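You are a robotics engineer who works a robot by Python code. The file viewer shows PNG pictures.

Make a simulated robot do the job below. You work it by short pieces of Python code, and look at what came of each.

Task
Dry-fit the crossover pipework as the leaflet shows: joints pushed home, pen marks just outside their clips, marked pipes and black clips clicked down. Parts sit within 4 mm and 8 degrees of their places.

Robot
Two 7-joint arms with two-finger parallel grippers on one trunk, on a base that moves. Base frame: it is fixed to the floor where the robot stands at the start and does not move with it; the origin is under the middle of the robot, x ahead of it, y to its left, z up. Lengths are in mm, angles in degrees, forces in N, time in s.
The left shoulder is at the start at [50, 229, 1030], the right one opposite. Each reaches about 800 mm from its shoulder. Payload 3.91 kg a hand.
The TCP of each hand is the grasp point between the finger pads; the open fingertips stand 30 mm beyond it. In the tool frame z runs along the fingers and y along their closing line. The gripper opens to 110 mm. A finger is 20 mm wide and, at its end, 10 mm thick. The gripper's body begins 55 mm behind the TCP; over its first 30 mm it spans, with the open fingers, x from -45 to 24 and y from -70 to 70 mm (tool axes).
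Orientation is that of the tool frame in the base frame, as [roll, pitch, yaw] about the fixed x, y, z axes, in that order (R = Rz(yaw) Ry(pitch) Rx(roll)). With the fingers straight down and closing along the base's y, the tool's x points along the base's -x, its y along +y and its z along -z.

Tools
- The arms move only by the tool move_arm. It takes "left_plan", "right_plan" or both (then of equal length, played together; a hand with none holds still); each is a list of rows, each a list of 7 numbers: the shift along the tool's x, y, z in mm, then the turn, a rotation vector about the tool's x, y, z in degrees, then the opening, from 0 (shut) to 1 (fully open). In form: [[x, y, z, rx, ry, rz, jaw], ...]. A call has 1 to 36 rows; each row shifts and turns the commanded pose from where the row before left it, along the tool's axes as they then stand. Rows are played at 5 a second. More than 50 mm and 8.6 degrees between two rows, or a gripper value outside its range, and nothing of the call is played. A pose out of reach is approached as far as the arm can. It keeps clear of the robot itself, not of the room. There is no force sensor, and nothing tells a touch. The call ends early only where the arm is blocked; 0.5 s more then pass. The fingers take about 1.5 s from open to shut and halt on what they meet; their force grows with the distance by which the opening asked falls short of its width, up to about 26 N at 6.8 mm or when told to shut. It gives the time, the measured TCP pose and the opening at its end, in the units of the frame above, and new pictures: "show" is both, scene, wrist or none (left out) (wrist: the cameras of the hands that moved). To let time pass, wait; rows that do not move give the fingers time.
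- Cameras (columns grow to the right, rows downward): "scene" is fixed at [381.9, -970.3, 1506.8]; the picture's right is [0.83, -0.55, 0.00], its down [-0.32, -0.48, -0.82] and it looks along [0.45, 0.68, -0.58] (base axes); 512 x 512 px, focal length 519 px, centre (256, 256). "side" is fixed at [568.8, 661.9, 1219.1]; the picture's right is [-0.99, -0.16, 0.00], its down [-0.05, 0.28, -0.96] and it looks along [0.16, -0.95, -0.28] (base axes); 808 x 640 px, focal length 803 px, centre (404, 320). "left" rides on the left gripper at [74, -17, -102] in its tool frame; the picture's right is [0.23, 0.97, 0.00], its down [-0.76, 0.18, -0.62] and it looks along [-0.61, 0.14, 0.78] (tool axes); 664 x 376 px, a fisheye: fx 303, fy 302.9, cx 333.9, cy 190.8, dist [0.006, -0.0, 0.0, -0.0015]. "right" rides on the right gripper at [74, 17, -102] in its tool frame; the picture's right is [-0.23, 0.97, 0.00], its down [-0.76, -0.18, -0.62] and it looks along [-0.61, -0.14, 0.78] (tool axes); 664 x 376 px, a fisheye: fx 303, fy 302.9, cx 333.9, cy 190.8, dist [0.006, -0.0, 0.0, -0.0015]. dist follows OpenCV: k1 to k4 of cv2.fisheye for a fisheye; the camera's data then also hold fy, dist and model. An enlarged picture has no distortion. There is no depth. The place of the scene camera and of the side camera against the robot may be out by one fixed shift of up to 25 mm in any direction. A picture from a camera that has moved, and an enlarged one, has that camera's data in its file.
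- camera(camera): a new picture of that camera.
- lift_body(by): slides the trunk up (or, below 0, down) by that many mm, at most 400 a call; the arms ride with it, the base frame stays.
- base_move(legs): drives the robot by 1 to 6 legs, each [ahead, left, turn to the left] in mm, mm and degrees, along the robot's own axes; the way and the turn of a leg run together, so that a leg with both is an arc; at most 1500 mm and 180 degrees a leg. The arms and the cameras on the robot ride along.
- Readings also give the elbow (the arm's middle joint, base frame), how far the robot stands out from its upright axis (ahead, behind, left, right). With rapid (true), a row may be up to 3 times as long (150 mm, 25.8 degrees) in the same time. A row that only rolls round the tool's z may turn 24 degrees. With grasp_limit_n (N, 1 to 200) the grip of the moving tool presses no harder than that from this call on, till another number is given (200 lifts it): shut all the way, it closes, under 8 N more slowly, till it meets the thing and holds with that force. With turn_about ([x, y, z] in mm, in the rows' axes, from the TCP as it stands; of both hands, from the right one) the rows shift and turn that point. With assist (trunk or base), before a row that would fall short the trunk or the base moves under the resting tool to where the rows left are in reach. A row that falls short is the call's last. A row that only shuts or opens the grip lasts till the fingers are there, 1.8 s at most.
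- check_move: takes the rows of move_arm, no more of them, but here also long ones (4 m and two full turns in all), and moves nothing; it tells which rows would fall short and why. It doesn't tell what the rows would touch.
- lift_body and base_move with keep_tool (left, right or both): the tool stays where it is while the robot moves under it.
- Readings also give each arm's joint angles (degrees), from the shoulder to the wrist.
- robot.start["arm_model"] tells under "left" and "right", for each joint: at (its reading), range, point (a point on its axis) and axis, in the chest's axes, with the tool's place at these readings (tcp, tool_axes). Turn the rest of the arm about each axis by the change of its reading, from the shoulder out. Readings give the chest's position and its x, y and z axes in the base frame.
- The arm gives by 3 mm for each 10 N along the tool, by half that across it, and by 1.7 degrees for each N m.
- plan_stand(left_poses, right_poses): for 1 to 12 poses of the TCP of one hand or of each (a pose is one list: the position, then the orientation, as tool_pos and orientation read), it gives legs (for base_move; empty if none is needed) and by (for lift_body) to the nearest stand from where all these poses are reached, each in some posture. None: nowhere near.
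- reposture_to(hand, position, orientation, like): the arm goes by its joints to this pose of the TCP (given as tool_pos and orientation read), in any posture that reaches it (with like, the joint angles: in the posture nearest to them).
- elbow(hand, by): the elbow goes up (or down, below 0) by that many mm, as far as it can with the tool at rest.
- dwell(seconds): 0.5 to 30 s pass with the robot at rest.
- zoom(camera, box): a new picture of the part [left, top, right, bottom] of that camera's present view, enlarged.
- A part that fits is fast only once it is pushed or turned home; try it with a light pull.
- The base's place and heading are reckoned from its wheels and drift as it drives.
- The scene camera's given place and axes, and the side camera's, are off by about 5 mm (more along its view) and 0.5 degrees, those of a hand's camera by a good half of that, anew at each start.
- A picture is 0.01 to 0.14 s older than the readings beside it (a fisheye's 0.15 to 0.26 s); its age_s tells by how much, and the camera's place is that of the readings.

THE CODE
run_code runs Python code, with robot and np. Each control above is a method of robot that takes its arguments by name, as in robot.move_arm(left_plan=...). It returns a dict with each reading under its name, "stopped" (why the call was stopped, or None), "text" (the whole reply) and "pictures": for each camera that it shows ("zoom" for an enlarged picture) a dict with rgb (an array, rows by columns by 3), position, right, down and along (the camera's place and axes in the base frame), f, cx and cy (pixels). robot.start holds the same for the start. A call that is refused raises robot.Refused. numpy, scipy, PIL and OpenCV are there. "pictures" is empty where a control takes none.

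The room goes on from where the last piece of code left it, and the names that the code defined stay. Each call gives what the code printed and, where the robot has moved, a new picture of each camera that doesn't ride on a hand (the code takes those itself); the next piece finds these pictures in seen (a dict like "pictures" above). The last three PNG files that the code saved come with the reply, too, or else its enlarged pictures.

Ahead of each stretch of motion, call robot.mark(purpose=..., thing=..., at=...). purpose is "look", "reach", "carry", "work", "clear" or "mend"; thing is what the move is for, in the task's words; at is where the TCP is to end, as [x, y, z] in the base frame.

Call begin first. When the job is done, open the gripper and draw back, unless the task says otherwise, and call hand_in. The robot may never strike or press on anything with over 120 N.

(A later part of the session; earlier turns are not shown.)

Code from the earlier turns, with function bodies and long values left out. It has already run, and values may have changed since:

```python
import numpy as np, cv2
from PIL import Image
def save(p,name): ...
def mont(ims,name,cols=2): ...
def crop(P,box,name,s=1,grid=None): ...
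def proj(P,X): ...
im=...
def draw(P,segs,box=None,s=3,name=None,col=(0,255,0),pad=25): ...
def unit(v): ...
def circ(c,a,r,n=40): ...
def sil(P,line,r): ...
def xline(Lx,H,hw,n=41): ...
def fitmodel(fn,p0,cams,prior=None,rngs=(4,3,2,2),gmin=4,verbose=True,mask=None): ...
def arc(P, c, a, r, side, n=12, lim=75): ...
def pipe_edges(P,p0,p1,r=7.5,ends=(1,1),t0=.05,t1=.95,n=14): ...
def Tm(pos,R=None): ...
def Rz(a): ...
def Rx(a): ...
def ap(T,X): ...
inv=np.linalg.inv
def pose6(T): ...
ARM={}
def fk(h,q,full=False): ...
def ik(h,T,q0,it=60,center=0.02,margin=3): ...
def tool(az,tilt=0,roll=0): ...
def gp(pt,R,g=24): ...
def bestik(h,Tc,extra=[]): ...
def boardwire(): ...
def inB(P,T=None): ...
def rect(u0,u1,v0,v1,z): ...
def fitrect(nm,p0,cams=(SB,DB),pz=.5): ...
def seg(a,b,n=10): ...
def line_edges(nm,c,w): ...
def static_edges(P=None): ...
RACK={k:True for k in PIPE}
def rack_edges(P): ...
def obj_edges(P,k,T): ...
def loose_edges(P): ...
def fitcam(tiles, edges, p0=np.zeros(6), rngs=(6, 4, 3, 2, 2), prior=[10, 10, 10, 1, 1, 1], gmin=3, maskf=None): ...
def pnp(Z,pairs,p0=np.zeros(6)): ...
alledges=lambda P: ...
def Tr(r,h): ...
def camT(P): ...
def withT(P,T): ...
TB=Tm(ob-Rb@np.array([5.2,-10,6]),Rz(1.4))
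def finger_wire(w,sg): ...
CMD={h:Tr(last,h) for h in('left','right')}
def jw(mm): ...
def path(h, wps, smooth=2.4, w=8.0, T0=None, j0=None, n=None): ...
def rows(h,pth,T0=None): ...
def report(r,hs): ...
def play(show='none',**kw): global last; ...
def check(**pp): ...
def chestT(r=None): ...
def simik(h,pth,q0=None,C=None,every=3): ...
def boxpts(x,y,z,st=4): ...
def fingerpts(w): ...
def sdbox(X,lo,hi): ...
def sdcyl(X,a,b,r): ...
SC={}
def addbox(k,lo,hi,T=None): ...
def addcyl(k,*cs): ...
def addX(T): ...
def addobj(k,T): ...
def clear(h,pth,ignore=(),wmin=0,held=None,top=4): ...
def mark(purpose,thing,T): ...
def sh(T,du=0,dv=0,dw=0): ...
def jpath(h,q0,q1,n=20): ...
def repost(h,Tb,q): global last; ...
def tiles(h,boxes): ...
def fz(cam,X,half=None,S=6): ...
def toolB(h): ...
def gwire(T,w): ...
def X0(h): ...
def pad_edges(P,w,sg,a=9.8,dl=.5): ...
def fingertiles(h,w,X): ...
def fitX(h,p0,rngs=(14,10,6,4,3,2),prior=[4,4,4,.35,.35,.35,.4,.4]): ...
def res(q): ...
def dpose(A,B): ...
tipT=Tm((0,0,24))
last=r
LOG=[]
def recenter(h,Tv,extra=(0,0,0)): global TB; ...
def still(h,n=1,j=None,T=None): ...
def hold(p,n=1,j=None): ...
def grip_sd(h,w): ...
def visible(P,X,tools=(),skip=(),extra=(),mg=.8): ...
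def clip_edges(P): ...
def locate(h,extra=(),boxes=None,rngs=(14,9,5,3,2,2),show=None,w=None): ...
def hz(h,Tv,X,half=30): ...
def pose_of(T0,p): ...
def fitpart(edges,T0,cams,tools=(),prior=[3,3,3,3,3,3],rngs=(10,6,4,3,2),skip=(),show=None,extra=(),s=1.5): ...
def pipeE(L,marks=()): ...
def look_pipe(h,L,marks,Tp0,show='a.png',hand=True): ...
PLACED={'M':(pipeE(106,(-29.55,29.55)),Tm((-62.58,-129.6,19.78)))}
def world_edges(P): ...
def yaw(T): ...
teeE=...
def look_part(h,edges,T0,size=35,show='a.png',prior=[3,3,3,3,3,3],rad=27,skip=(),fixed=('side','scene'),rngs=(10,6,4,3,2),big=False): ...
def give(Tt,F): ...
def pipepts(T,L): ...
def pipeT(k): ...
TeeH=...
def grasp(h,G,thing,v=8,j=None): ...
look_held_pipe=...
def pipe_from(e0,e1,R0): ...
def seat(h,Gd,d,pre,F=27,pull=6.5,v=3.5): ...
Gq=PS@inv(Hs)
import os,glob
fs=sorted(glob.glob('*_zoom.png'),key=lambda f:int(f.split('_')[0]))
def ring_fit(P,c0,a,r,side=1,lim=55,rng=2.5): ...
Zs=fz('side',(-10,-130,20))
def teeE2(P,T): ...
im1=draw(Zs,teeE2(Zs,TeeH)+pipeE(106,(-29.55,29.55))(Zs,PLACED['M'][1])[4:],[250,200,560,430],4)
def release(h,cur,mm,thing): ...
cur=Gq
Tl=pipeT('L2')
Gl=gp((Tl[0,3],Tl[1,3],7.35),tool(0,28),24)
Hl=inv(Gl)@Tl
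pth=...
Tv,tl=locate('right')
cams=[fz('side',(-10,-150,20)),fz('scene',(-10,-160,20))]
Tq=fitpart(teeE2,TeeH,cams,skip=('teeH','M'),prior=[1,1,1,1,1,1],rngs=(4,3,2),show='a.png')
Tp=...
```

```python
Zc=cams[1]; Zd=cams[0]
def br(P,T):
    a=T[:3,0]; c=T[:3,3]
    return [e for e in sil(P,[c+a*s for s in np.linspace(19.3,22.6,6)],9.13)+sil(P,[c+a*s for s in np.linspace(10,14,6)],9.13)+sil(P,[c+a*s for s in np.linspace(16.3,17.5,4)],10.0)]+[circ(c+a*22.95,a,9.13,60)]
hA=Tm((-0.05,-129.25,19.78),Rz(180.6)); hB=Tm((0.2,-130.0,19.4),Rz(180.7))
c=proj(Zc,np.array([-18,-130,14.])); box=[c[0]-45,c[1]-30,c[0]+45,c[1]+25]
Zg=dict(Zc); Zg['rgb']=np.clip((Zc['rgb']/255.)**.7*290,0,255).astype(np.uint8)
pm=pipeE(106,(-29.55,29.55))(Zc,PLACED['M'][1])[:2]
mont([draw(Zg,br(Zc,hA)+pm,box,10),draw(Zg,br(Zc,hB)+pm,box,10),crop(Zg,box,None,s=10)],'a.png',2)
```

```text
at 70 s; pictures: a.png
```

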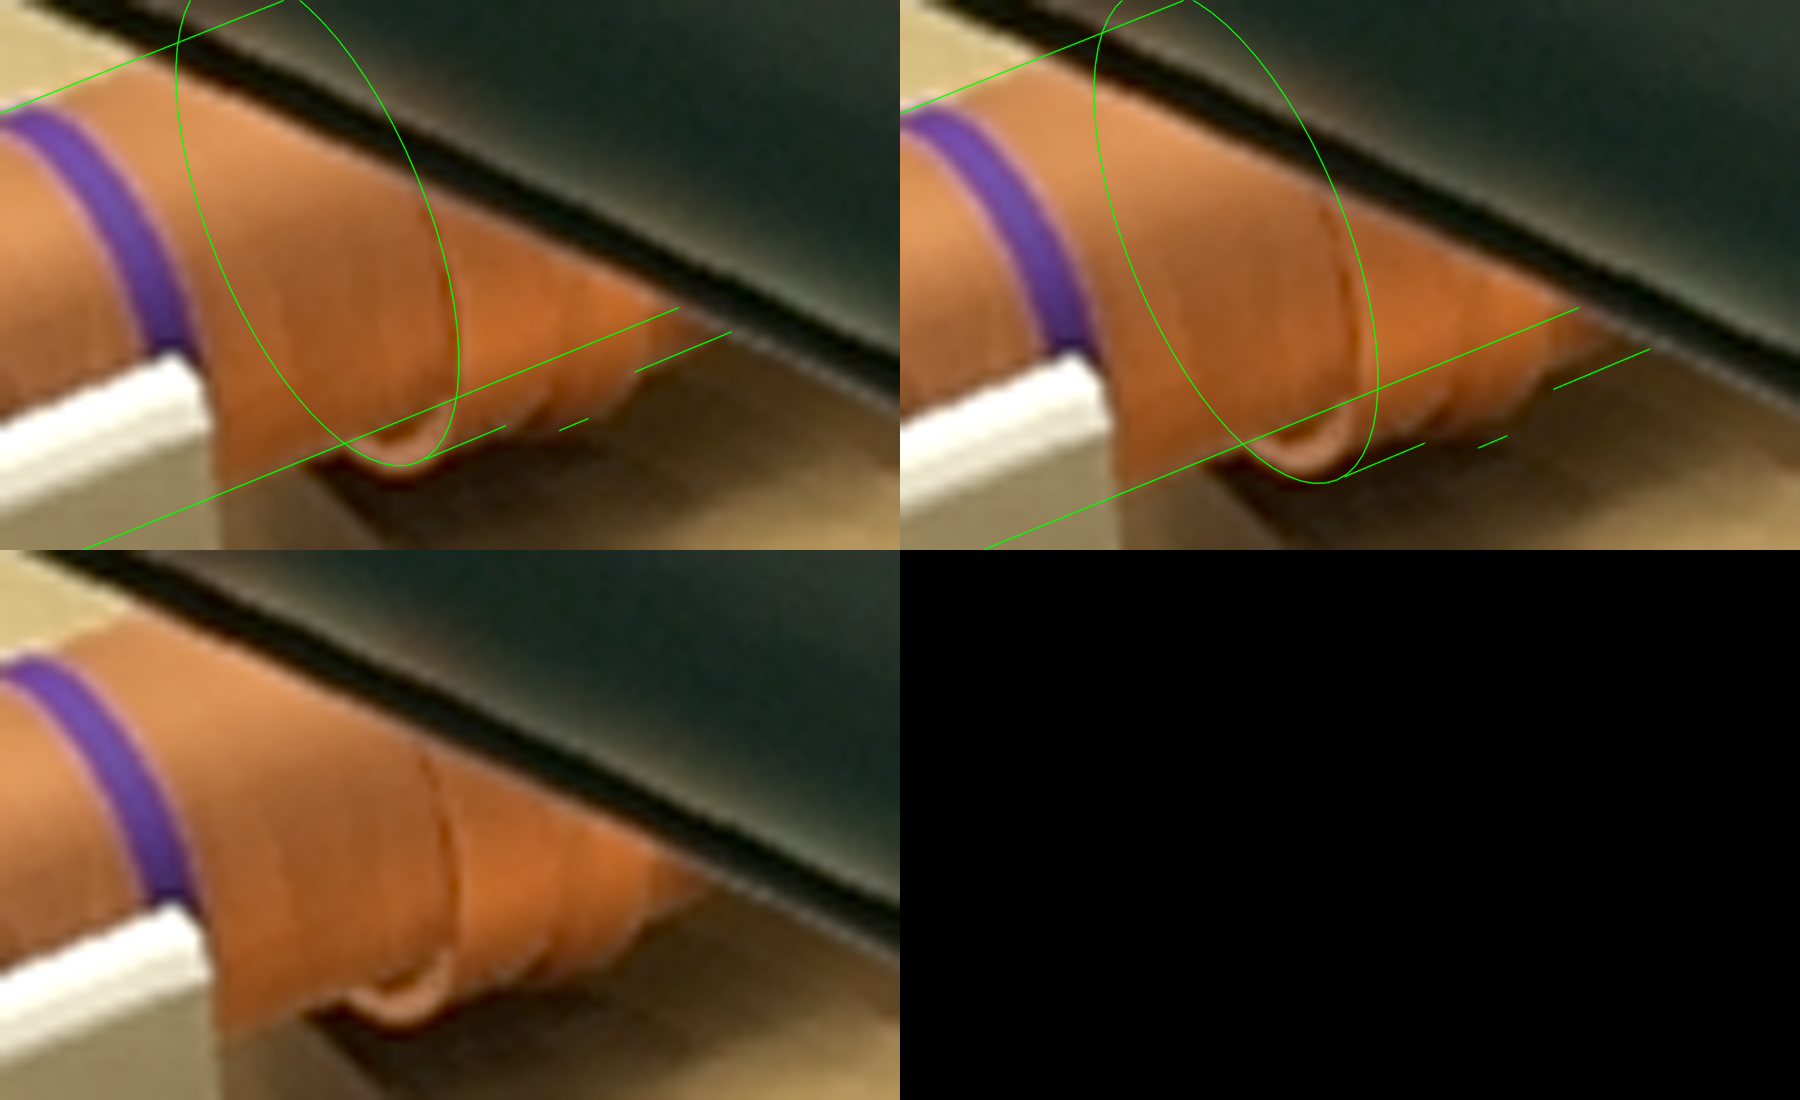

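```python
TeeH=Tm((0.0,-129.42,19.72),Rz(180.5)); addobj('teeH',TeeH); PLACED['teeH']=(teeE,TeeH)
PLACED['S2']=(lambda P,T:pipe_edges(P,ap(T,(-47.75,0,0)),ap(T,(47.75,0,0)),ends=(1,0),t1=.35),Tm((0.4,-187.6,19.65),Rz(90)))
PL_=Tm((0.1,-119.3+112.95,19.6),Rz(90)); Gq=PL_@inv(Hl)
pth2=path('right',[(sh(Gl,dw=22),11,0),(sh(Gl,du=-25,dw=70),30,0),(Tm((70,-305,115),tool(15,28)),48,0),(sh(Gq,du=0,dv=-20,dw=65),48,0),(sh(Gq,dv=19,dw=40),25,0),(sh(Gq,dv=19,dw=18),12,0)],T0=TB@Gl,j0=0)
clear('right',pth2[1:],held=pipepts(Hl,226),wmin=15,top=6,ignore=('L2',)); q=simik('right',pth2,every=6)
w=grasp('right',Gl,'long pipe')
if 12<w<16:
    del SC['L2']; RACK['L2']=False
    check(right=pth2)
```

```text
clearance: [('held', 'hM', 2.4, 20), ('held', 'hL', 2.4, 20), ('held', 'stops315', 4.1, 0), ('held', 'stops265', 4.1, 0), ('held', 'stops185', 4.1, 0), ('held', 'stops135', 4.1, 0)]
5 [ 29  70 -45 109  45 -66  57] e0
11 [ 33  61 -53 123  48 -66  30] e0
17 [ 48  35 -65 104  60 -68  -7] e0
21 [ 46  30 -67  97  57 -64  -9] e0
right t 72.1 tip(board) [ 226.2 -337.3    6.7] meas-cmd [ 0.6  0.  -0.6] [0.17 0.3  0.09] w 13.7 q [32.2, 56.4, -47.2, 84.2, 41.2, -58.8, 50.4] chest [377.4, -236.2, 1246.3]
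22 rows: every row is in reach
at 72 s; pictures: scene, side
```

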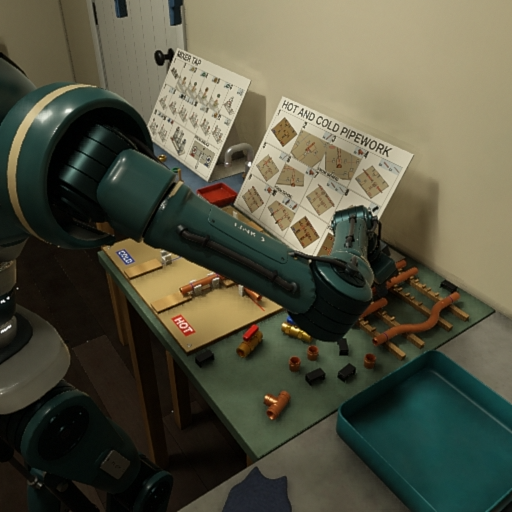

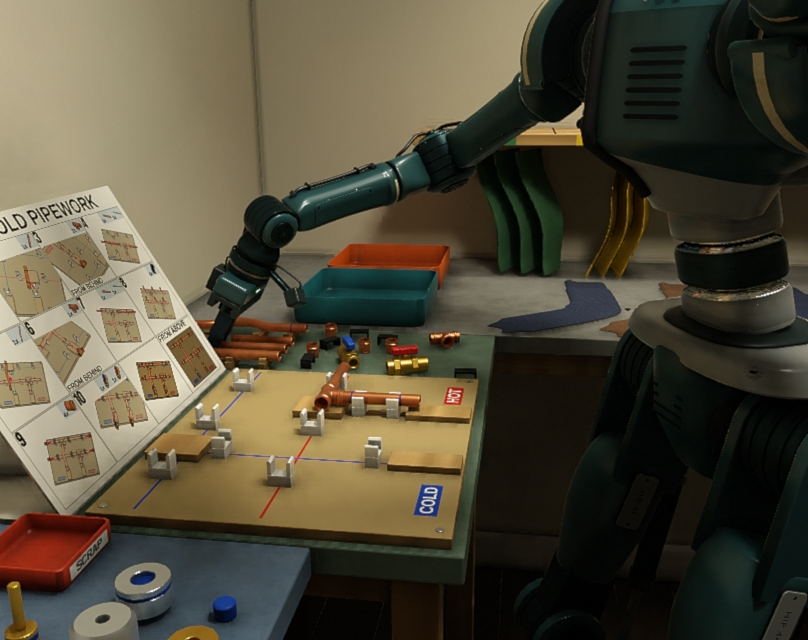

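```python
mark('carry','long pipe',Gq); r=play(right=hold(pth2,2))
Tv,Tp=look_held_pipe('right',Hl,225.9); recenter('right',Tv)
```

```text
right t 77.0 tip(board) [-0.4 12.1 37.5] meas-cmd [-0.5 -0.6 -0.1] [-0.    0.18 -0.07] w 13.6 q [44.3, 29.6, -64.7, 97.2, 56.3, -65.6, -9.8] chest [377.5, -236.2, 1247.0]
cam fit [-0.1  -0.56 -0.78  0.22  0.18  0.06] med 0.23 n 229 sd [0.13 0.07 0.09 0.04 0.02 0.02]
visual - commanded (array([-0.48, -0.24, -0.35]), array([0.22, 0.18, 0.06]))
fit [ 0.29 -1.58 -0.38  0.06  0.   -0.28] med 0.25 n [23, 58, 10]
ends [  -0.52 -102.12   36.31] [  0.34 123.77  37.43]
shift [-0.48 -0.24 -0.35]
at 77 s; pictures: scene, side, a.png
```

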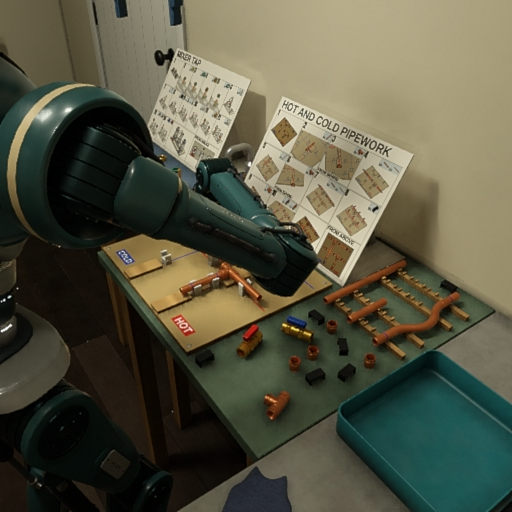

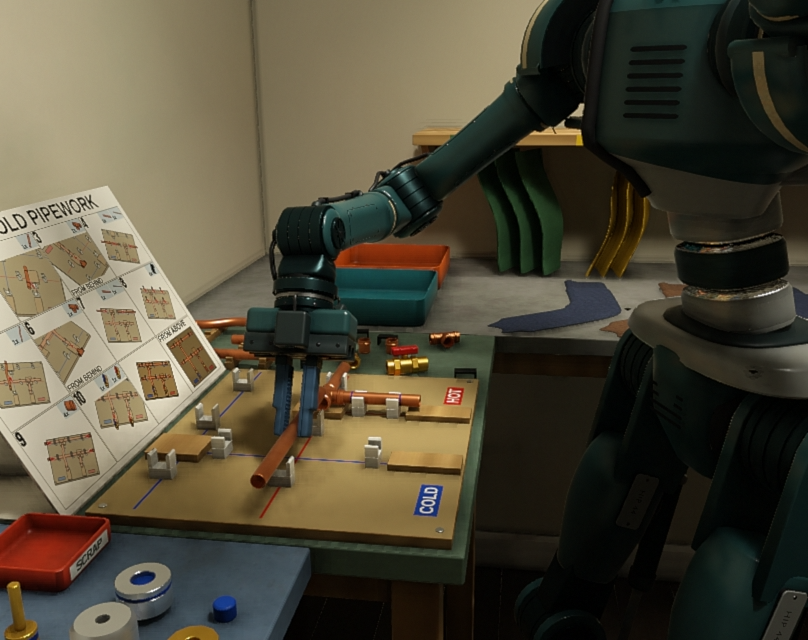

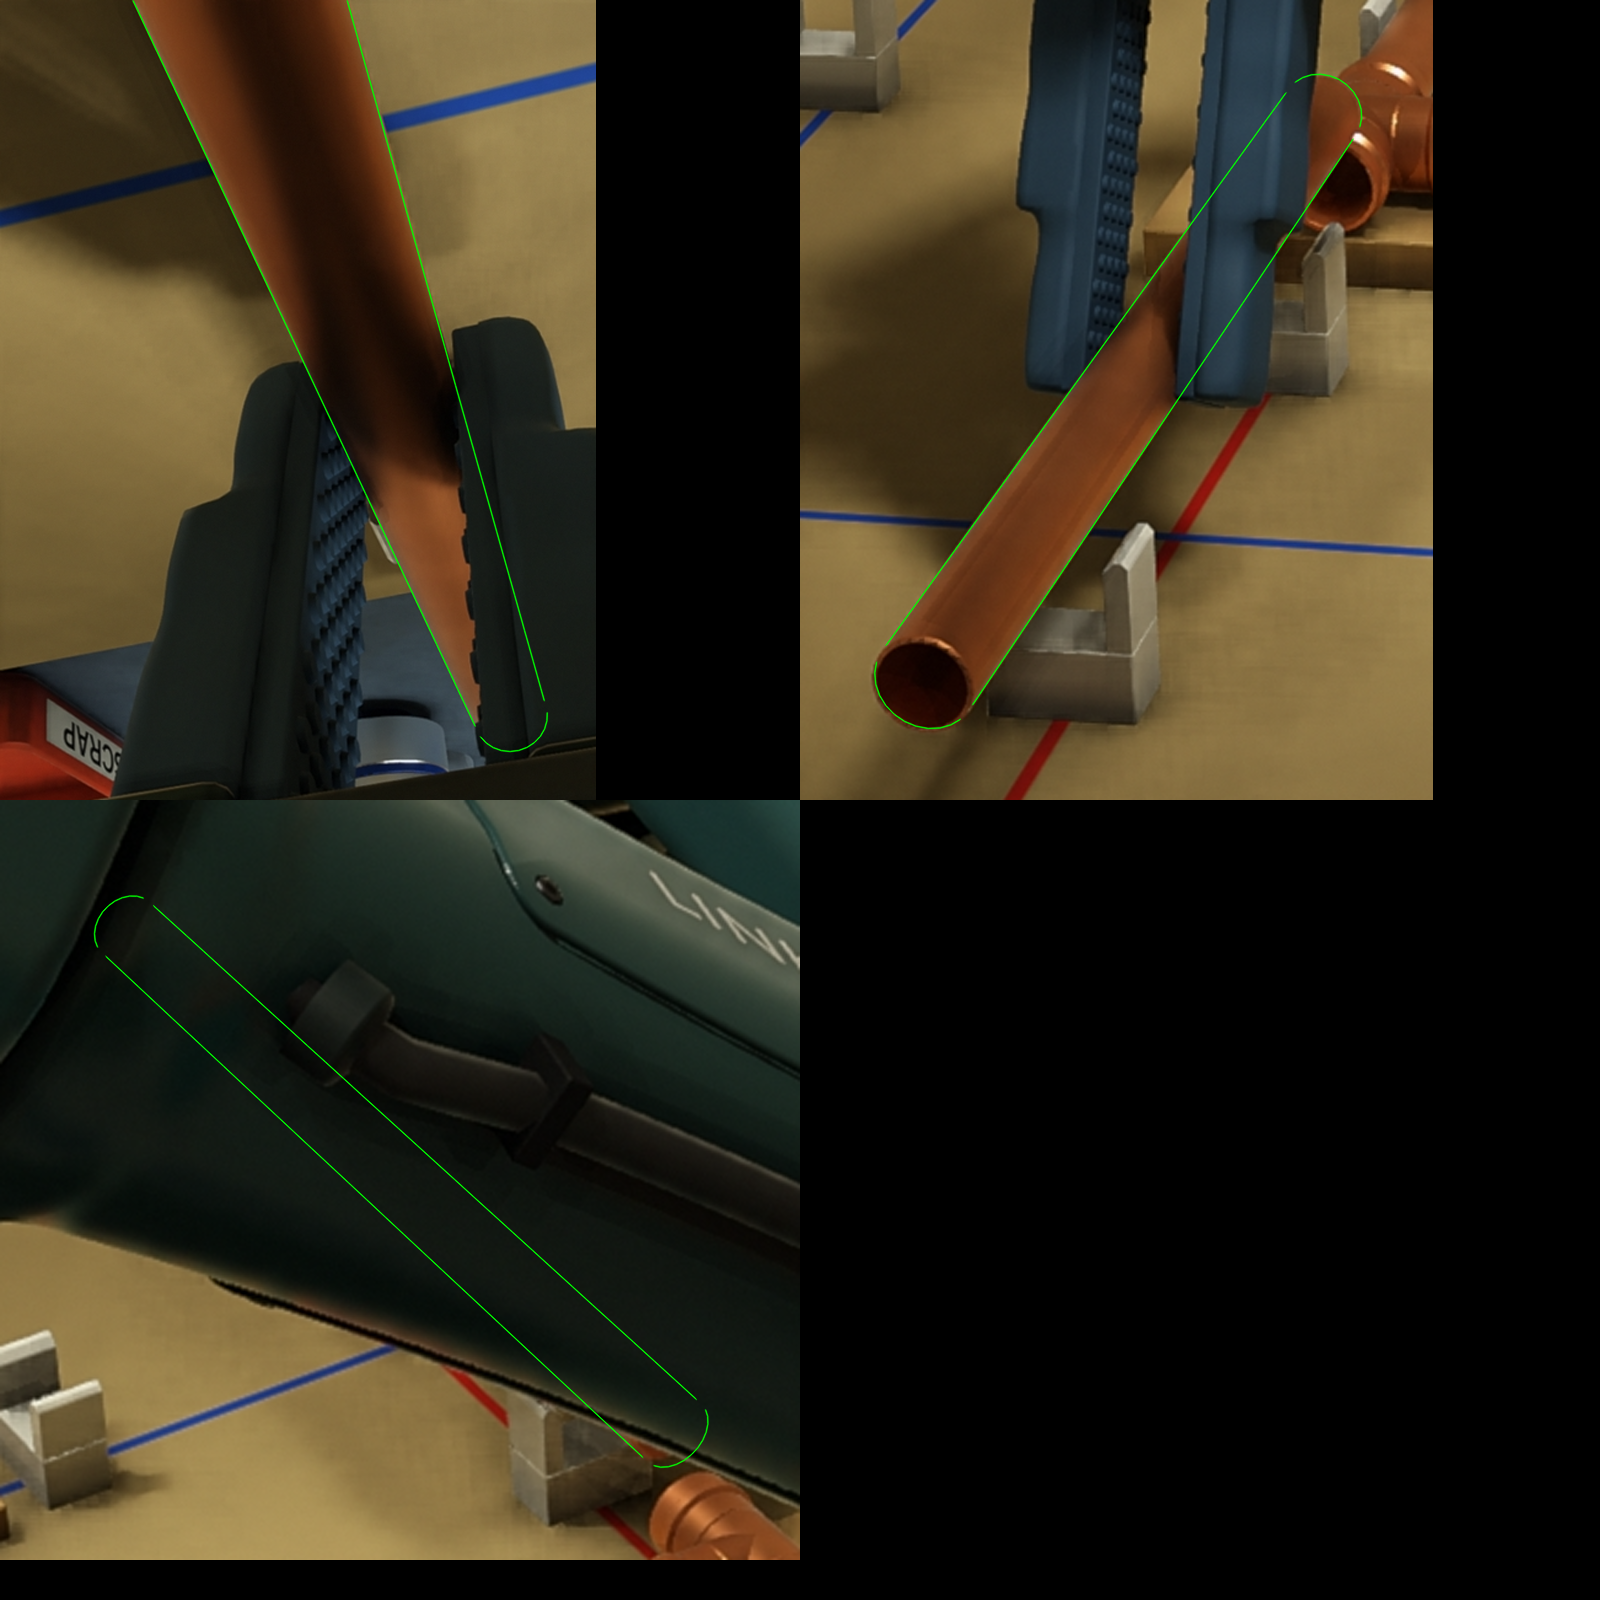

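```python
cams=[fz('side',(-10,-150,20)),fz('scene',(-10,-160,20))]
Tq=fitpart(teeE2,TeeH,cams,[('right',Tv,15)],skip=('teeH','M'),prior=[1,1,1,1,1,1],rngs=(3,2)); print('tee',np.array(pose6(Tq)))
def press(h,Gd,d,pre,F=25,pull=4.,v=3.5,extra=(),slack=0):
    d=np.array(d,float)
    wp=[(T,vv,0) for T,vv in pre]+[(Gd,v,0),(sh(give(Gd,F*d),*(slack*d)),2.5,0)]
    r=play(**{h:hold(path(h,wp,smooth=1.2),2)})
    if r['stopped']: return None
    T1,_=locate(h,extra=extra,rngs=(36,24,14,8,4,3,2))
    s1=((T1@tipT)[:3,3]-(Gd@tipT)[:3,3])@d; cmd=((toolB(h)@tipT)[:3,3]-(Gd@tipT)[:3,3])@d
    print('pushed: hand is %.2f past the expected home, aim %.2f'%(s1,cmd))
    if s1<-2: return None
    Gh=sh(Gd,*(s1*d))
    r=play(**{h:hold(path(h,[(give(Gh,-pull*d),3,0)],smooth=1),2)})
    T2,_=locate(h,extra=extra)
    s2=((T2@tipT)[:3,3]-(Gd@tipT)[:3,3])@d; cmd=((toolB(h)@tipT)[:3,3]-(Gd@tipT)[:3,3])@d
    print('pulled: hand came back %.2f of %.2f asked'%(s1-s2,s1-cmd))
    return Gh,T2
Tp=pipe_from((-0.45,-100.9,36.7),(0.3,125.0,37.5),Tp[:3,:3])
Hl=inv(toolB('right'))@Tp; PL_=Tm((0.12,-119.2+112.95,19.65),Rz(90)); Gq=PL_@inv(Hl)
print(np.array(pose6(Gq)),np.array(pose6(toolB('right'))))
mark('work','long pipe',Gq)
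ex=[lambda X:sdcyl(X,(0,-120,19.6),(0,110,19.6),9)]
out=press('right',Gq,(0,-1,0),[(sh(Gq,dv=18,dw=12),4),(sh(Gq,dv=17.5,dw=.2),4),(sh(Gq,dv=11),3)],extra=ex)
Tv,Tp=look_held_pipe('right',Hl,225.9)
cams=[fz('side',(-10,-150,20)),fz('scene',(-10,-160,20))]
Tq=fitpart(teeE2,TeeH,cams,[('right',Tv,15)],skip=('teeH','M'),prior=[1,1,1,1,1,1],rngs=(3,2),extra=[lambda X:sdcyl(X,(0,-104,19.6),(0,110,19.6),7)],show='b.png'); print('tee',np.array(pose6(Tq)))
```

```text
fit [-0.    0.14 -0.03  0.1   0.05  0.3 ] med 0.28 n [89, 136]
tee [  -0.  -129.3   19.7   -0.1   -0.  -179.2]
[  -0.2  -17.1   41.  -179.8   27.8  -89.8] [  -0.4    1.1   58.4 -180.    28.   -90. ]
right t 80.1 tip(board) [-0.8 -8.5 20.6] meas-cmd [-0.6  2.1 -0.6] [ 0.3   0.01 -0.04] w 13.6 q [41.8, 32.9, -64.7, 98.6, 56.3, -62.9, -11.9] chest [377.6, -235.7, 1247.0]
cam fit [ 0.32  1.28 -0.84  0.58 -0.    0.16] med 0.24 n 262 sd [0.04 0.03 0.06 0.02 0.01 0.01]
visual - commanded (array([-0.02,  2.12,  0.4 ]), array([ 0.58, -0.  ,  0.16]))
pushed: hand is 2.78 past the expected home, aim 4.90
right t 81.2 tip(board) [ 0.4 -8.9 20.3] meas-cmd [ 0.7 -1.   0.7] [-0.1   0.08  0.  ] w 13.6 q [41.9, 32.6, -64.8, 98.1, 56.2, -63.2, -11.9] chest [377.5, -236.2, 1247.0]
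cam fit [ 0.62 -1.18 -0.02  0.18  0.05  0.19] med 0.25 n 262 sd [0.04 0.03 0.06 0.02 0.01 0.01]
visual - commanded (array([ 0.15, -0.87,  0.36]), array([0.18, 0.05, 0.19]))
pulled: hand came back -0.09 of 0.78 asked
cam fit [ 0.62 -1.17 -0.02  0.18  0.05  0.19] med 0.25 n 262 sd [0.04 0.03 0.06 0.02 0.01 0.01]
visual - commanded (array([ 0.14, -0.87,  0.36]), array([0.18, 0.05, 0.19]))
fit [-0.19  0.22  0.42 -0.46 -0.   -0.19] med 0.22 n [17, 44, 4]
ends [   0.07 -121.84   20.76] [  0.09 104.05  19.66]
fit [-0.29 -0.91  0.08  0.58  0.04 -2.3 ] med 0.29 n [82, 115]
tee [  -0.3 -130.3   19.8   -0.6   -0.   178.2]
at 81 s; pictures: scene, side, a.png, b.png
```

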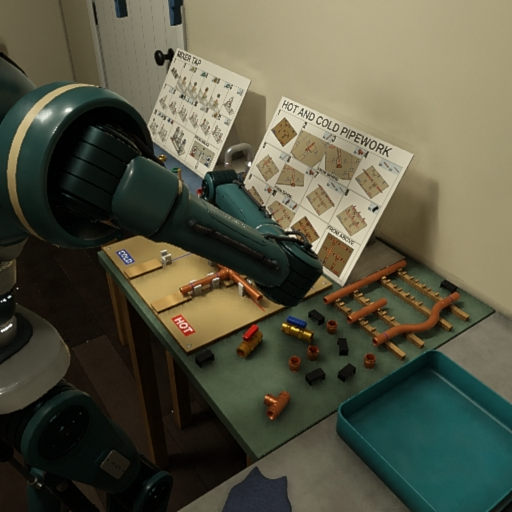

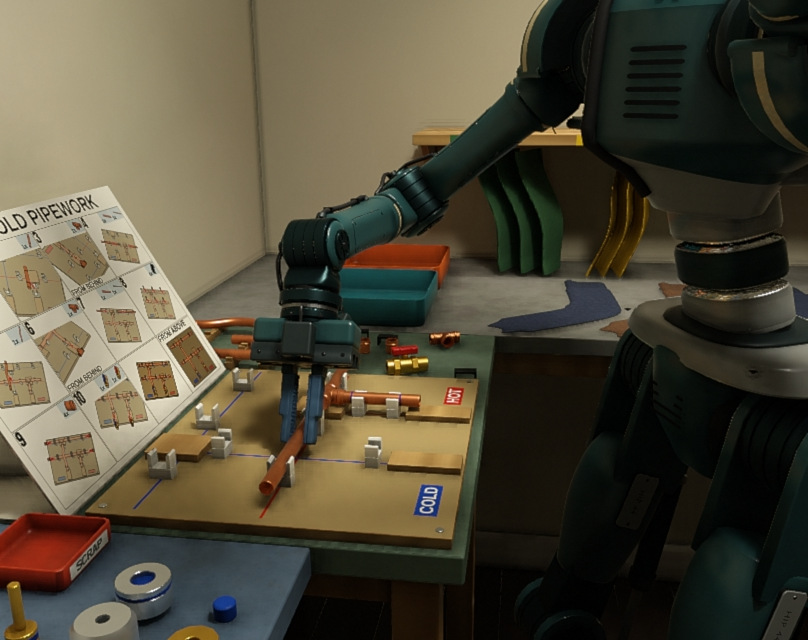

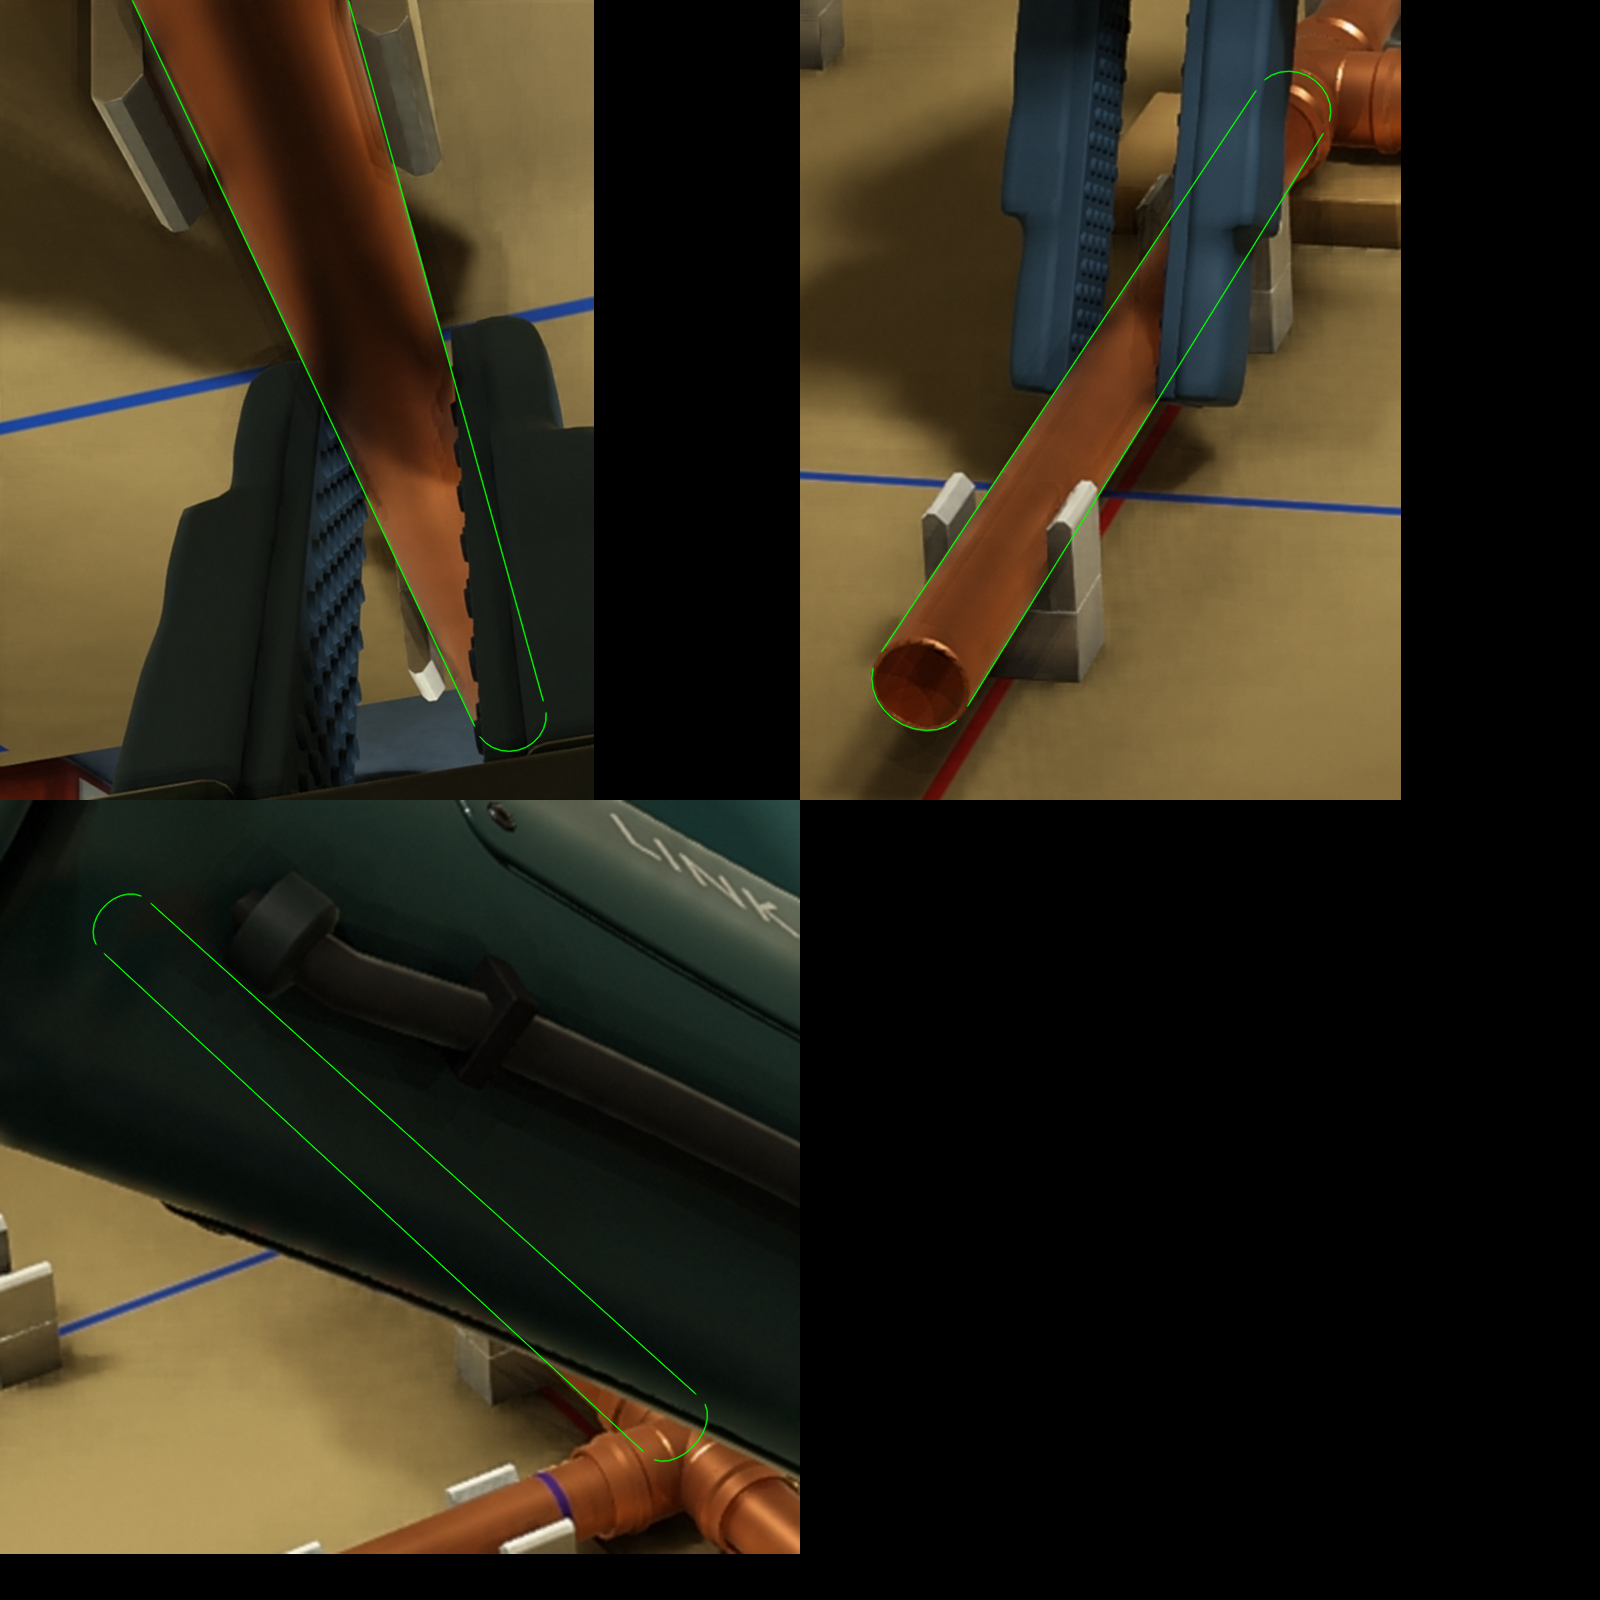

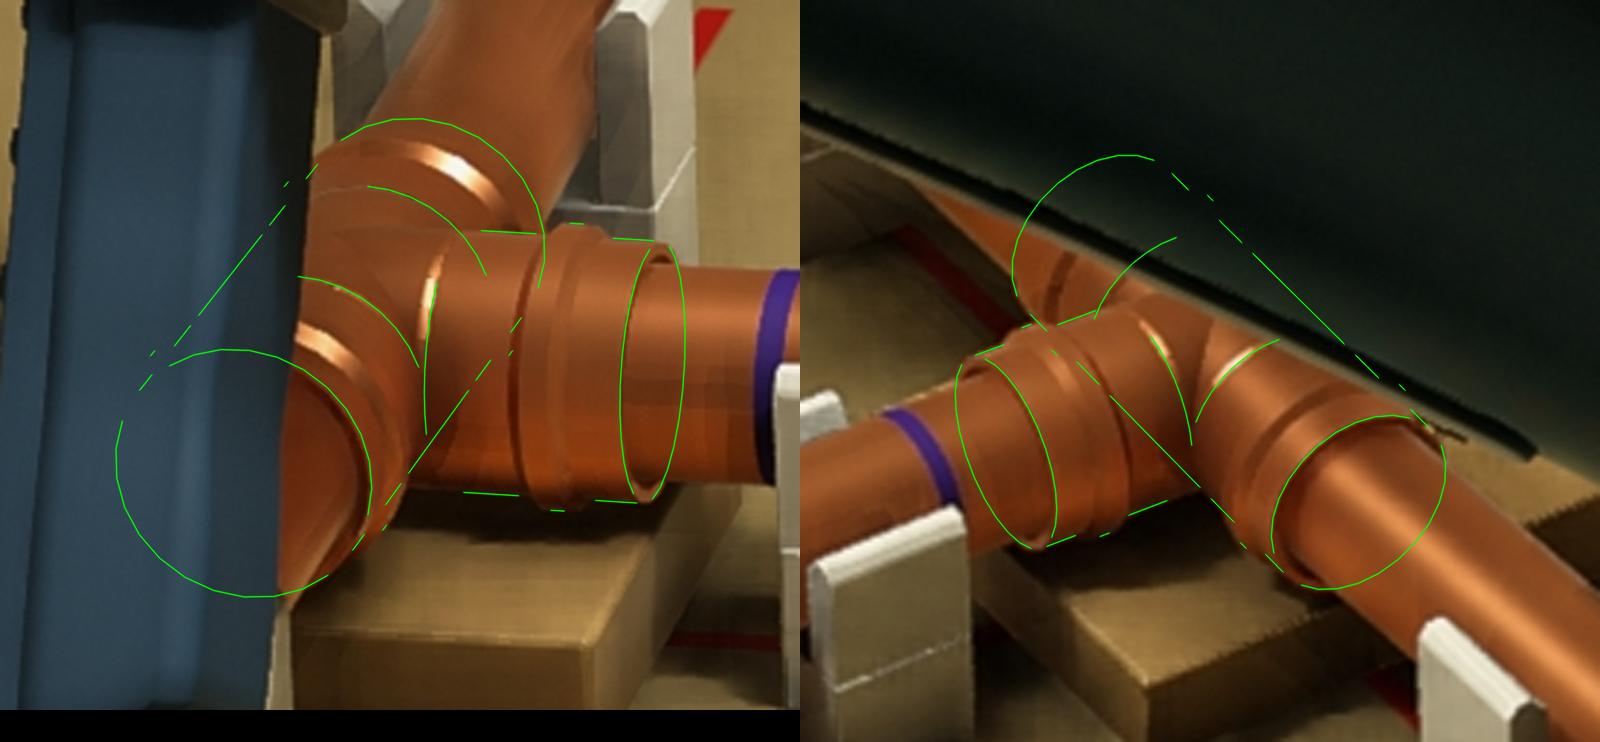

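```python
Gh,_=out
def end_ring(P,c,a):
    # outer far half and, if the mouth faces the camera, the inner rim too
    c=np.asarray(c,float); facing=(P['position']-c)@a>0
    E=[arc(P,c-a*.2,a,7.5,-1 if facing else 1,n=14)]
    if facing and abs(unit(P['position']-c)@a)>.4: E.append(arc(P,c,a,6.75,1,n=10,lim=60))
    return E
def fit_end(c,a,cams,show=None,L=35,skip=(),tools=()):
    a=np.array(a,float); T0=Tm(c)
    f=lambda P,T: end_ring(P,T[:3,3],a)+sil(P,np.linspace(T[:3,3]-a*2,T[:3,3]-a*L,10),7.5)
    T=fitpart(f,T0,cams,tools,skip=skip,prior=[2,2,2,.01,.01,.01],rngs=(4,3,2),show=show); return T[:3,3]
e=fit_end((0.3,-236.2,19.6),(0,-1,0),[fz('side',(0,-230,20)),fz('scene',(0,-230,20))],show='a.png',skip=('S2',)); print('short outer end',e,'inner end from tee centre',Tq[1,3]-(e[1]+95.5))
Tp=fitpart(pipeE(106,(-29.55,29.55)),PLACED['M'][1],[fz('side',(-60,-130,20)),fz('scene',(-60,-130,20))],skip=('M',),prior=[1,1,1,.01,1,1],rngs=(4,3,2)); print(ap(Tp,(-53,0,0)),ap(Tp,(53,0,0)))
```

```text
fit [ 1.08  0.76 -0.44  0.    0.    0.  ] med 0.47 n [26, 44]
short outer end [   1.38 -235.44   19.16] inner end from tee centre 9.603984567978273
fit [ 0.01 -0.06 -0.01  0.   -0.06 -0.03] med 0.22 n [83, 86]
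[-115.57 -129.63   19.72] [  -9.57 -129.69   19.82]
at 81 s; pictures: a.png
```

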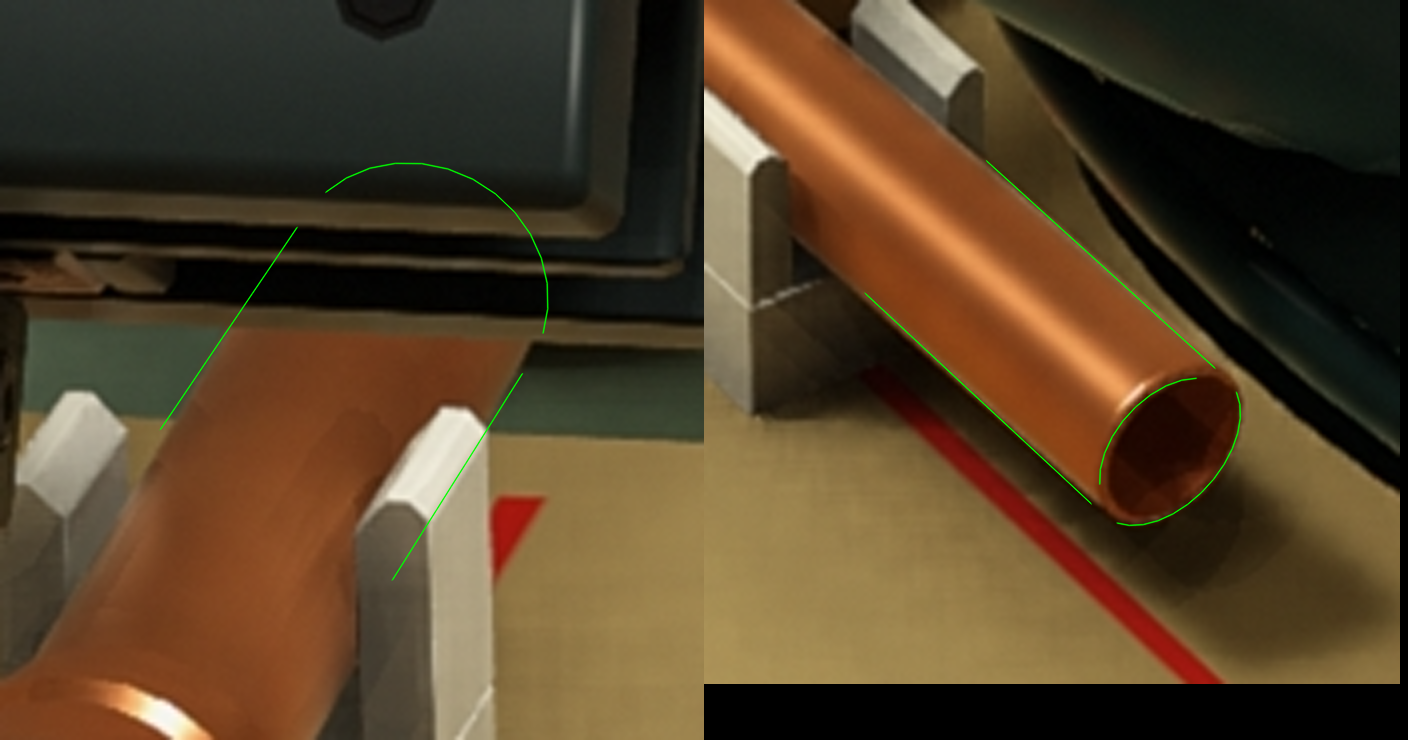

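```python
TeeH=Tq; addobj('teeH',TeeH); PLACED['teeH']=(teeE,TeeH); addcyl('L2',((0.1,-121.8,19.7),(0.1,104.1,19.7),7.5))
del PLACED['S2']
TBH={'left':TB.copy(),'right':TB.copy()}
def use(h):
    global TB; TB=TBH[h]
def recenter(h,Tv):
    global TB
    use(h); d=(Tv@tipT)[:3,3]-(toolB(h)@tipT)[:3,3]; LOG.append((h,CMD[h].copy(),Tv.copy())); TB=TB@Tm(-d); TBH[h]=TB; print('shift',d.round(2))
TX=Tm((225.8,-442.5,7.33),Rx(90)); GXr=gp((152.5,-442.6,7.33),tool(0,0),24); HXr=inv(GXr)@TX
PX=Tm((0.2,0.8,19.78)); GXl=gp((0.2,0.8,19.78+24.6),tool(0,0),24); HXl=inv(GXl)@PX
def Xpts(T):
    s_,b_=xline(231.4,24.6,65.4,31); return ap(T,np.concatenate([circ((s,0,b),(1,0,0),7.5,12) for s,b in zip(s_,b_)]))
for pos,az,ro in(((20,-70,120),0,45),((20,-90,130),15,45),((20,-70,130),15,35),((0,-70,130),15,55)):
    TH=Tm(pos,Rz(az)@Rx(90-ro)); Hr=TH@inv(HXr); Hl_=TH@inv(HXl)
    print(pos,az,ro,'dirs',Hr[:3,2],Hl_[:3,2])
    print(ik('right',inv(chestT())@TB@Hr,[30,60,-40,100,60,-80,40]),ik('left',inv(chestT())@TB@Hl_,last['left_joint angles']))
print(ik('left',inv(chestT())@TB@GXl,last['left_joint angles']))
```

```text
(20, -70, 120) 0 45 dirs [ 0.   -0.71 -0.71] [ 0.    0.71 -0.71]
(array([  85.98,   -0.18, -112.18,   75.57,   98.86, -112.  ,   99.5 ]), np.float64(8.034737153363337e-13)) (array([  78.73,  -20.  ,  -99.31,   63.81, -120.24,  112.  , -122.57]), np.float64(82.08095574061468))
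(20, -90, 130) 15 45 dirs [ 0.18 -0.68 -0.71] [-0.18  0.68 -0.71]
(array([  91.76,    4.97, -116.64,   92.83,   94.74, -108.29,   95.31]), np.float64(3.9687518707401064e-13)) (array([  82.52,  -20.  ,  -99.68,   60.91, -107.5 ,  112.  , -110.05]), np.float64(119.32058809993929))
(20, -70, 130) 15 35 dirs [ 0.15 -0.55 -0.82] [-0.21  0.79 -0.57]
(array([  91.3 ,    8.86, -111.44,   95.36,   92.06, -103.64,   94.51]), np.float64(3.233272915275262e-13)) (array([  85.37,  -20.  , -107.92,   61.3 , -103.98,  111.54, -110.66]), np.float64(141.188956475758))
(0, -70, 130) 15 55 dirs [ 0.21 -0.79 -0.57] [-0.15  0.55 -0.82]
(array([  91.79,   -7.26, -123.13,   82.85,  101.98, -112.  ,   95.36]), np.float64(4.656066970842883e-13)) (array([  81.22,  -20.  ,  -95.35,   59.75, -107.74,  112.  , -110.18]), np.float64(56.12216420933302))
(array([  78.44,    3.06, -103.63,   72.45,  -97.1 ,   73.12, -131.49]), np.float64(1.7540620634730107e-13))
at 81 s; pictures: none, as the robot has not moved
```

```python
def margin(h,q): A=ARM[h]; return np.min(np.minimum(q-A['rng'][:,0],A['rng'][:,1]-q))
qX=ik('right',inv(chestT())@TB@GXr,[31,60,-33,80,64,-87,30])[0]; print(qX)
outl=[]
for u_,v_ in((0,-40),(30,-60),(-30,-30),(60,-80),(0,0)):
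  for z_ in(140,):
    for az in(50,70,90,110):
      for ro in(60,75,90):
        TH=Tm((u_,v_,z_),Rz(az)@Rx(90-ro)); Hr=TH@inv(HXr); Hl_=TH@inv(HXl)
        qr,er=ik('right',inv(chestT())@TB@Hr,qX,it=35); ql,el=ik('left',inv(chestT())@TB@Hl_,last['left_joint angles'],it=35)
        if er<1 and el<1: outl.append((min(margin('right',qr),margin('left',ql)),u_,v_,az,ro,qr.round(),ql.round()))
for o in sorted(outl,key=lambda t:-t[0])[:14]: print(o)
```

```text
[ 31.63  65.54 -44.4   75.78  71.91 -75.58  26.72]
(np.float64(28.194685056367028), 0, 0, 110, 90, array([ 22.,  34., -75., 116., -61., -78.,   2.]), array([  94.,    5., -102.,   80.,  -84.,   79.,  -19.]))
(np.float64(27.88306380428675), 0, 0, 90, 90, array([  7.,  14., -62., 108., -76., -87.,  -9.]), array([  94.,    5., -101.,   80.,  -85.,   80.,  -39.]))
(np.float64(27.232242969924023), -30, -30, 90, 90, array([  0.,  18., -61., 114., -81., -87.,  -9.]), array([  95.,    4., -102.,   87.,  -85.,   79.,  -32.]))
(np.float64(22.724480999778265), -30, -30, 110, 90, array([ 15.,  38., -75., 121., -66., -79.,   2.]), array([  95.,    4., -103.,   87.,  -84.,   78.,  -12.]))
(np.float64(22.418919063265296), 0, -40, 90, 90, array([  5.,  22., -62., 114., -75., -88.,  -7.]), array([  94.,   -1., -101.,   77.,  -84.,   80.,  -36.]))
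(np.float64(22.330859297797602), 0, -40, 110, 90, array([ 18.,  41., -73., 120., -63., -76.,   5.]), array([  94.,   -1., -102.,   77.,  -83.,   79.,  -16.]))
(np.float64(20.3514993852058), 0, -40, 70, 90, array([ -2.,   1., -52., 102., -92., -95., -11.]), array([  93.,   -1., -101.,   77.,  -84.,   80.,  -56.]))
(np.float64(20.30600742229207), 0, 0, 110, 75, array([ 25.,  35., -71., 124., -39., -82.,  -9.]), array([  91.,   -1., -100.,   60.,  -72.,   90.,  -34.]))
(np.float64(19.42007736678043), -30, -30, 90, 75, array([  1.,  16., -59., 123., -65., -92., -20.]), array([  92.,   -4., -102.,   67.,  -72.,   90.,  -44.]))
(np.float64(18.921566452816705), -30, -30, 70, 90, array([ -5.,  -2., -54., 102., -96., -96., -10.]), array([  94.,    4., -102.,   87.,  -85.,   79.,  -51.]))
(np.float64(18.55884645783928), 0, 0, 90, 75, array([ 10.,  13., -59., 116., -59., -93., -19.]), array([  91.,   -4., -101.,   57.,  -74.,   93.,  -53.]))
(np.float64(18.17324361592142), 0, 0, 70, 90, array([  3.,  -5., -54.,  94., -92., -97., -10.]), array([  93.,    5., -101.,   80.,  -85.,   80.,  -59.]))
(np.float64(15.515191100570574), 30, -60, 70, 90, array([  0.,   5., -49., 104., -87., -93., -11.]), array([  92.,   -7., -100.,   65.,  -84.,   81.,  -61.]))
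(np.float64(15.454629046575644), 30, -60, 90, 90, array([ 10.,  28., -63., 115., -68., -89.,  -4.]), array([  92.,   -8., -100.,   65.,  -84.,   81.,  -41.]))
at 81 s; pictures: none, as the robot has not moved
```

```python
use('right')
cur=Gh
pthA=path('right',[(sh(cur,dv=-12,dw=42),18,jw(22)),(Tm((90,-250,130),tool(40,12)),48,jw(24)),(sh(GXr,du=-5,dv=8,dw=70),48,jw(24)),(sh(GXr,dw=22),16,jw(24))],T0=TB@cur,j0=jw(22))
clear('right',pthA+[(TB@GXr,jw(24))],top=6); q=simik('right',pthA,every=6)
TH=Tm((0,-10,135),Rz(85)@Rx(2)); Hr=TH@inv(HXr); Hl_=TH@inv(HXl)
pthB=path('right',[(sh(GXr,dw=25),12,0),(sh(GXr,du=-20,dw=80),30,0),(Tm((20,-370,140),(Rz(20)@Rx(-15)@GXr[:3,:3])),48,0),(Hr,40,0)],T0=TB@GXr,j0=0)
clear('right',pthB[1:],held=Xpts(HXr),wmin=15,top=6,ignore=('X',)); q=simik('right',pthB,q0=q,every=2)
def elbowpos(h,q): F,P,AX=fk(h,q,True); return ap(chestT(),P[3]),ap(chestT(),P[5])
print(elbowpos('right',q))
```

```text
clearance: [('finger', 'rail135', 2.4, 20), ('finger', 'L2', 3.2, 0), ('finger', 'stops135', 4.1, 20), ('finger', 'X', 4.2, 20), ('finger', 'table', 13.5, 20), ('finger', 'board', 13.7, 0)]
5 [ 44  47 -59 111  60 -72   5] e0
11 [ 43  69 -53 105  70 -79  28] e0
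17 [ 40  71 -53  80  77 -76  29] e0
19 [ 39  70 -54  78  77 -75  29] e0
clearance: [('held', 'rail135', 9.7, 0), ('held', 'rail185', 9.7, 0), ('held', 'rail265', 9.7, 0), ('held', 'rail315', 9.7, 0), ('finger', 'stops135', 10.4, 0), ('finger', 'rail135', 11.3, 0)]
1 [ 38  69 -54  77  76 -73  28] e0
3 [ 40  73 -53  83  78 -77  30] e0
5 [ 40  79 -53  98  77 -81  36] e0
7 [ 40  80 -55 119  67 -89  45] e0
9 [  43   71  -60  130   52 -102   51] e0
11 [  54   60  -78  133   37 -112   56] e0
13 [  85   42 -119  131   41 -111   75] e0
15 [  94   18 -136  126   47 -111   88] e0
17 [  96   -2 -144  119   53 -112   91] e5
19 [  98  -12 -144  112   54 -112   82] e42
21 [  98  -16 -144  110   53 -112   77] e57
(array([ 746.43, -213.69, 1273.75]), array([ 605.11, -123.29, 1024.23]))
at 81 s; pictures: none, as the robot has not moved
```

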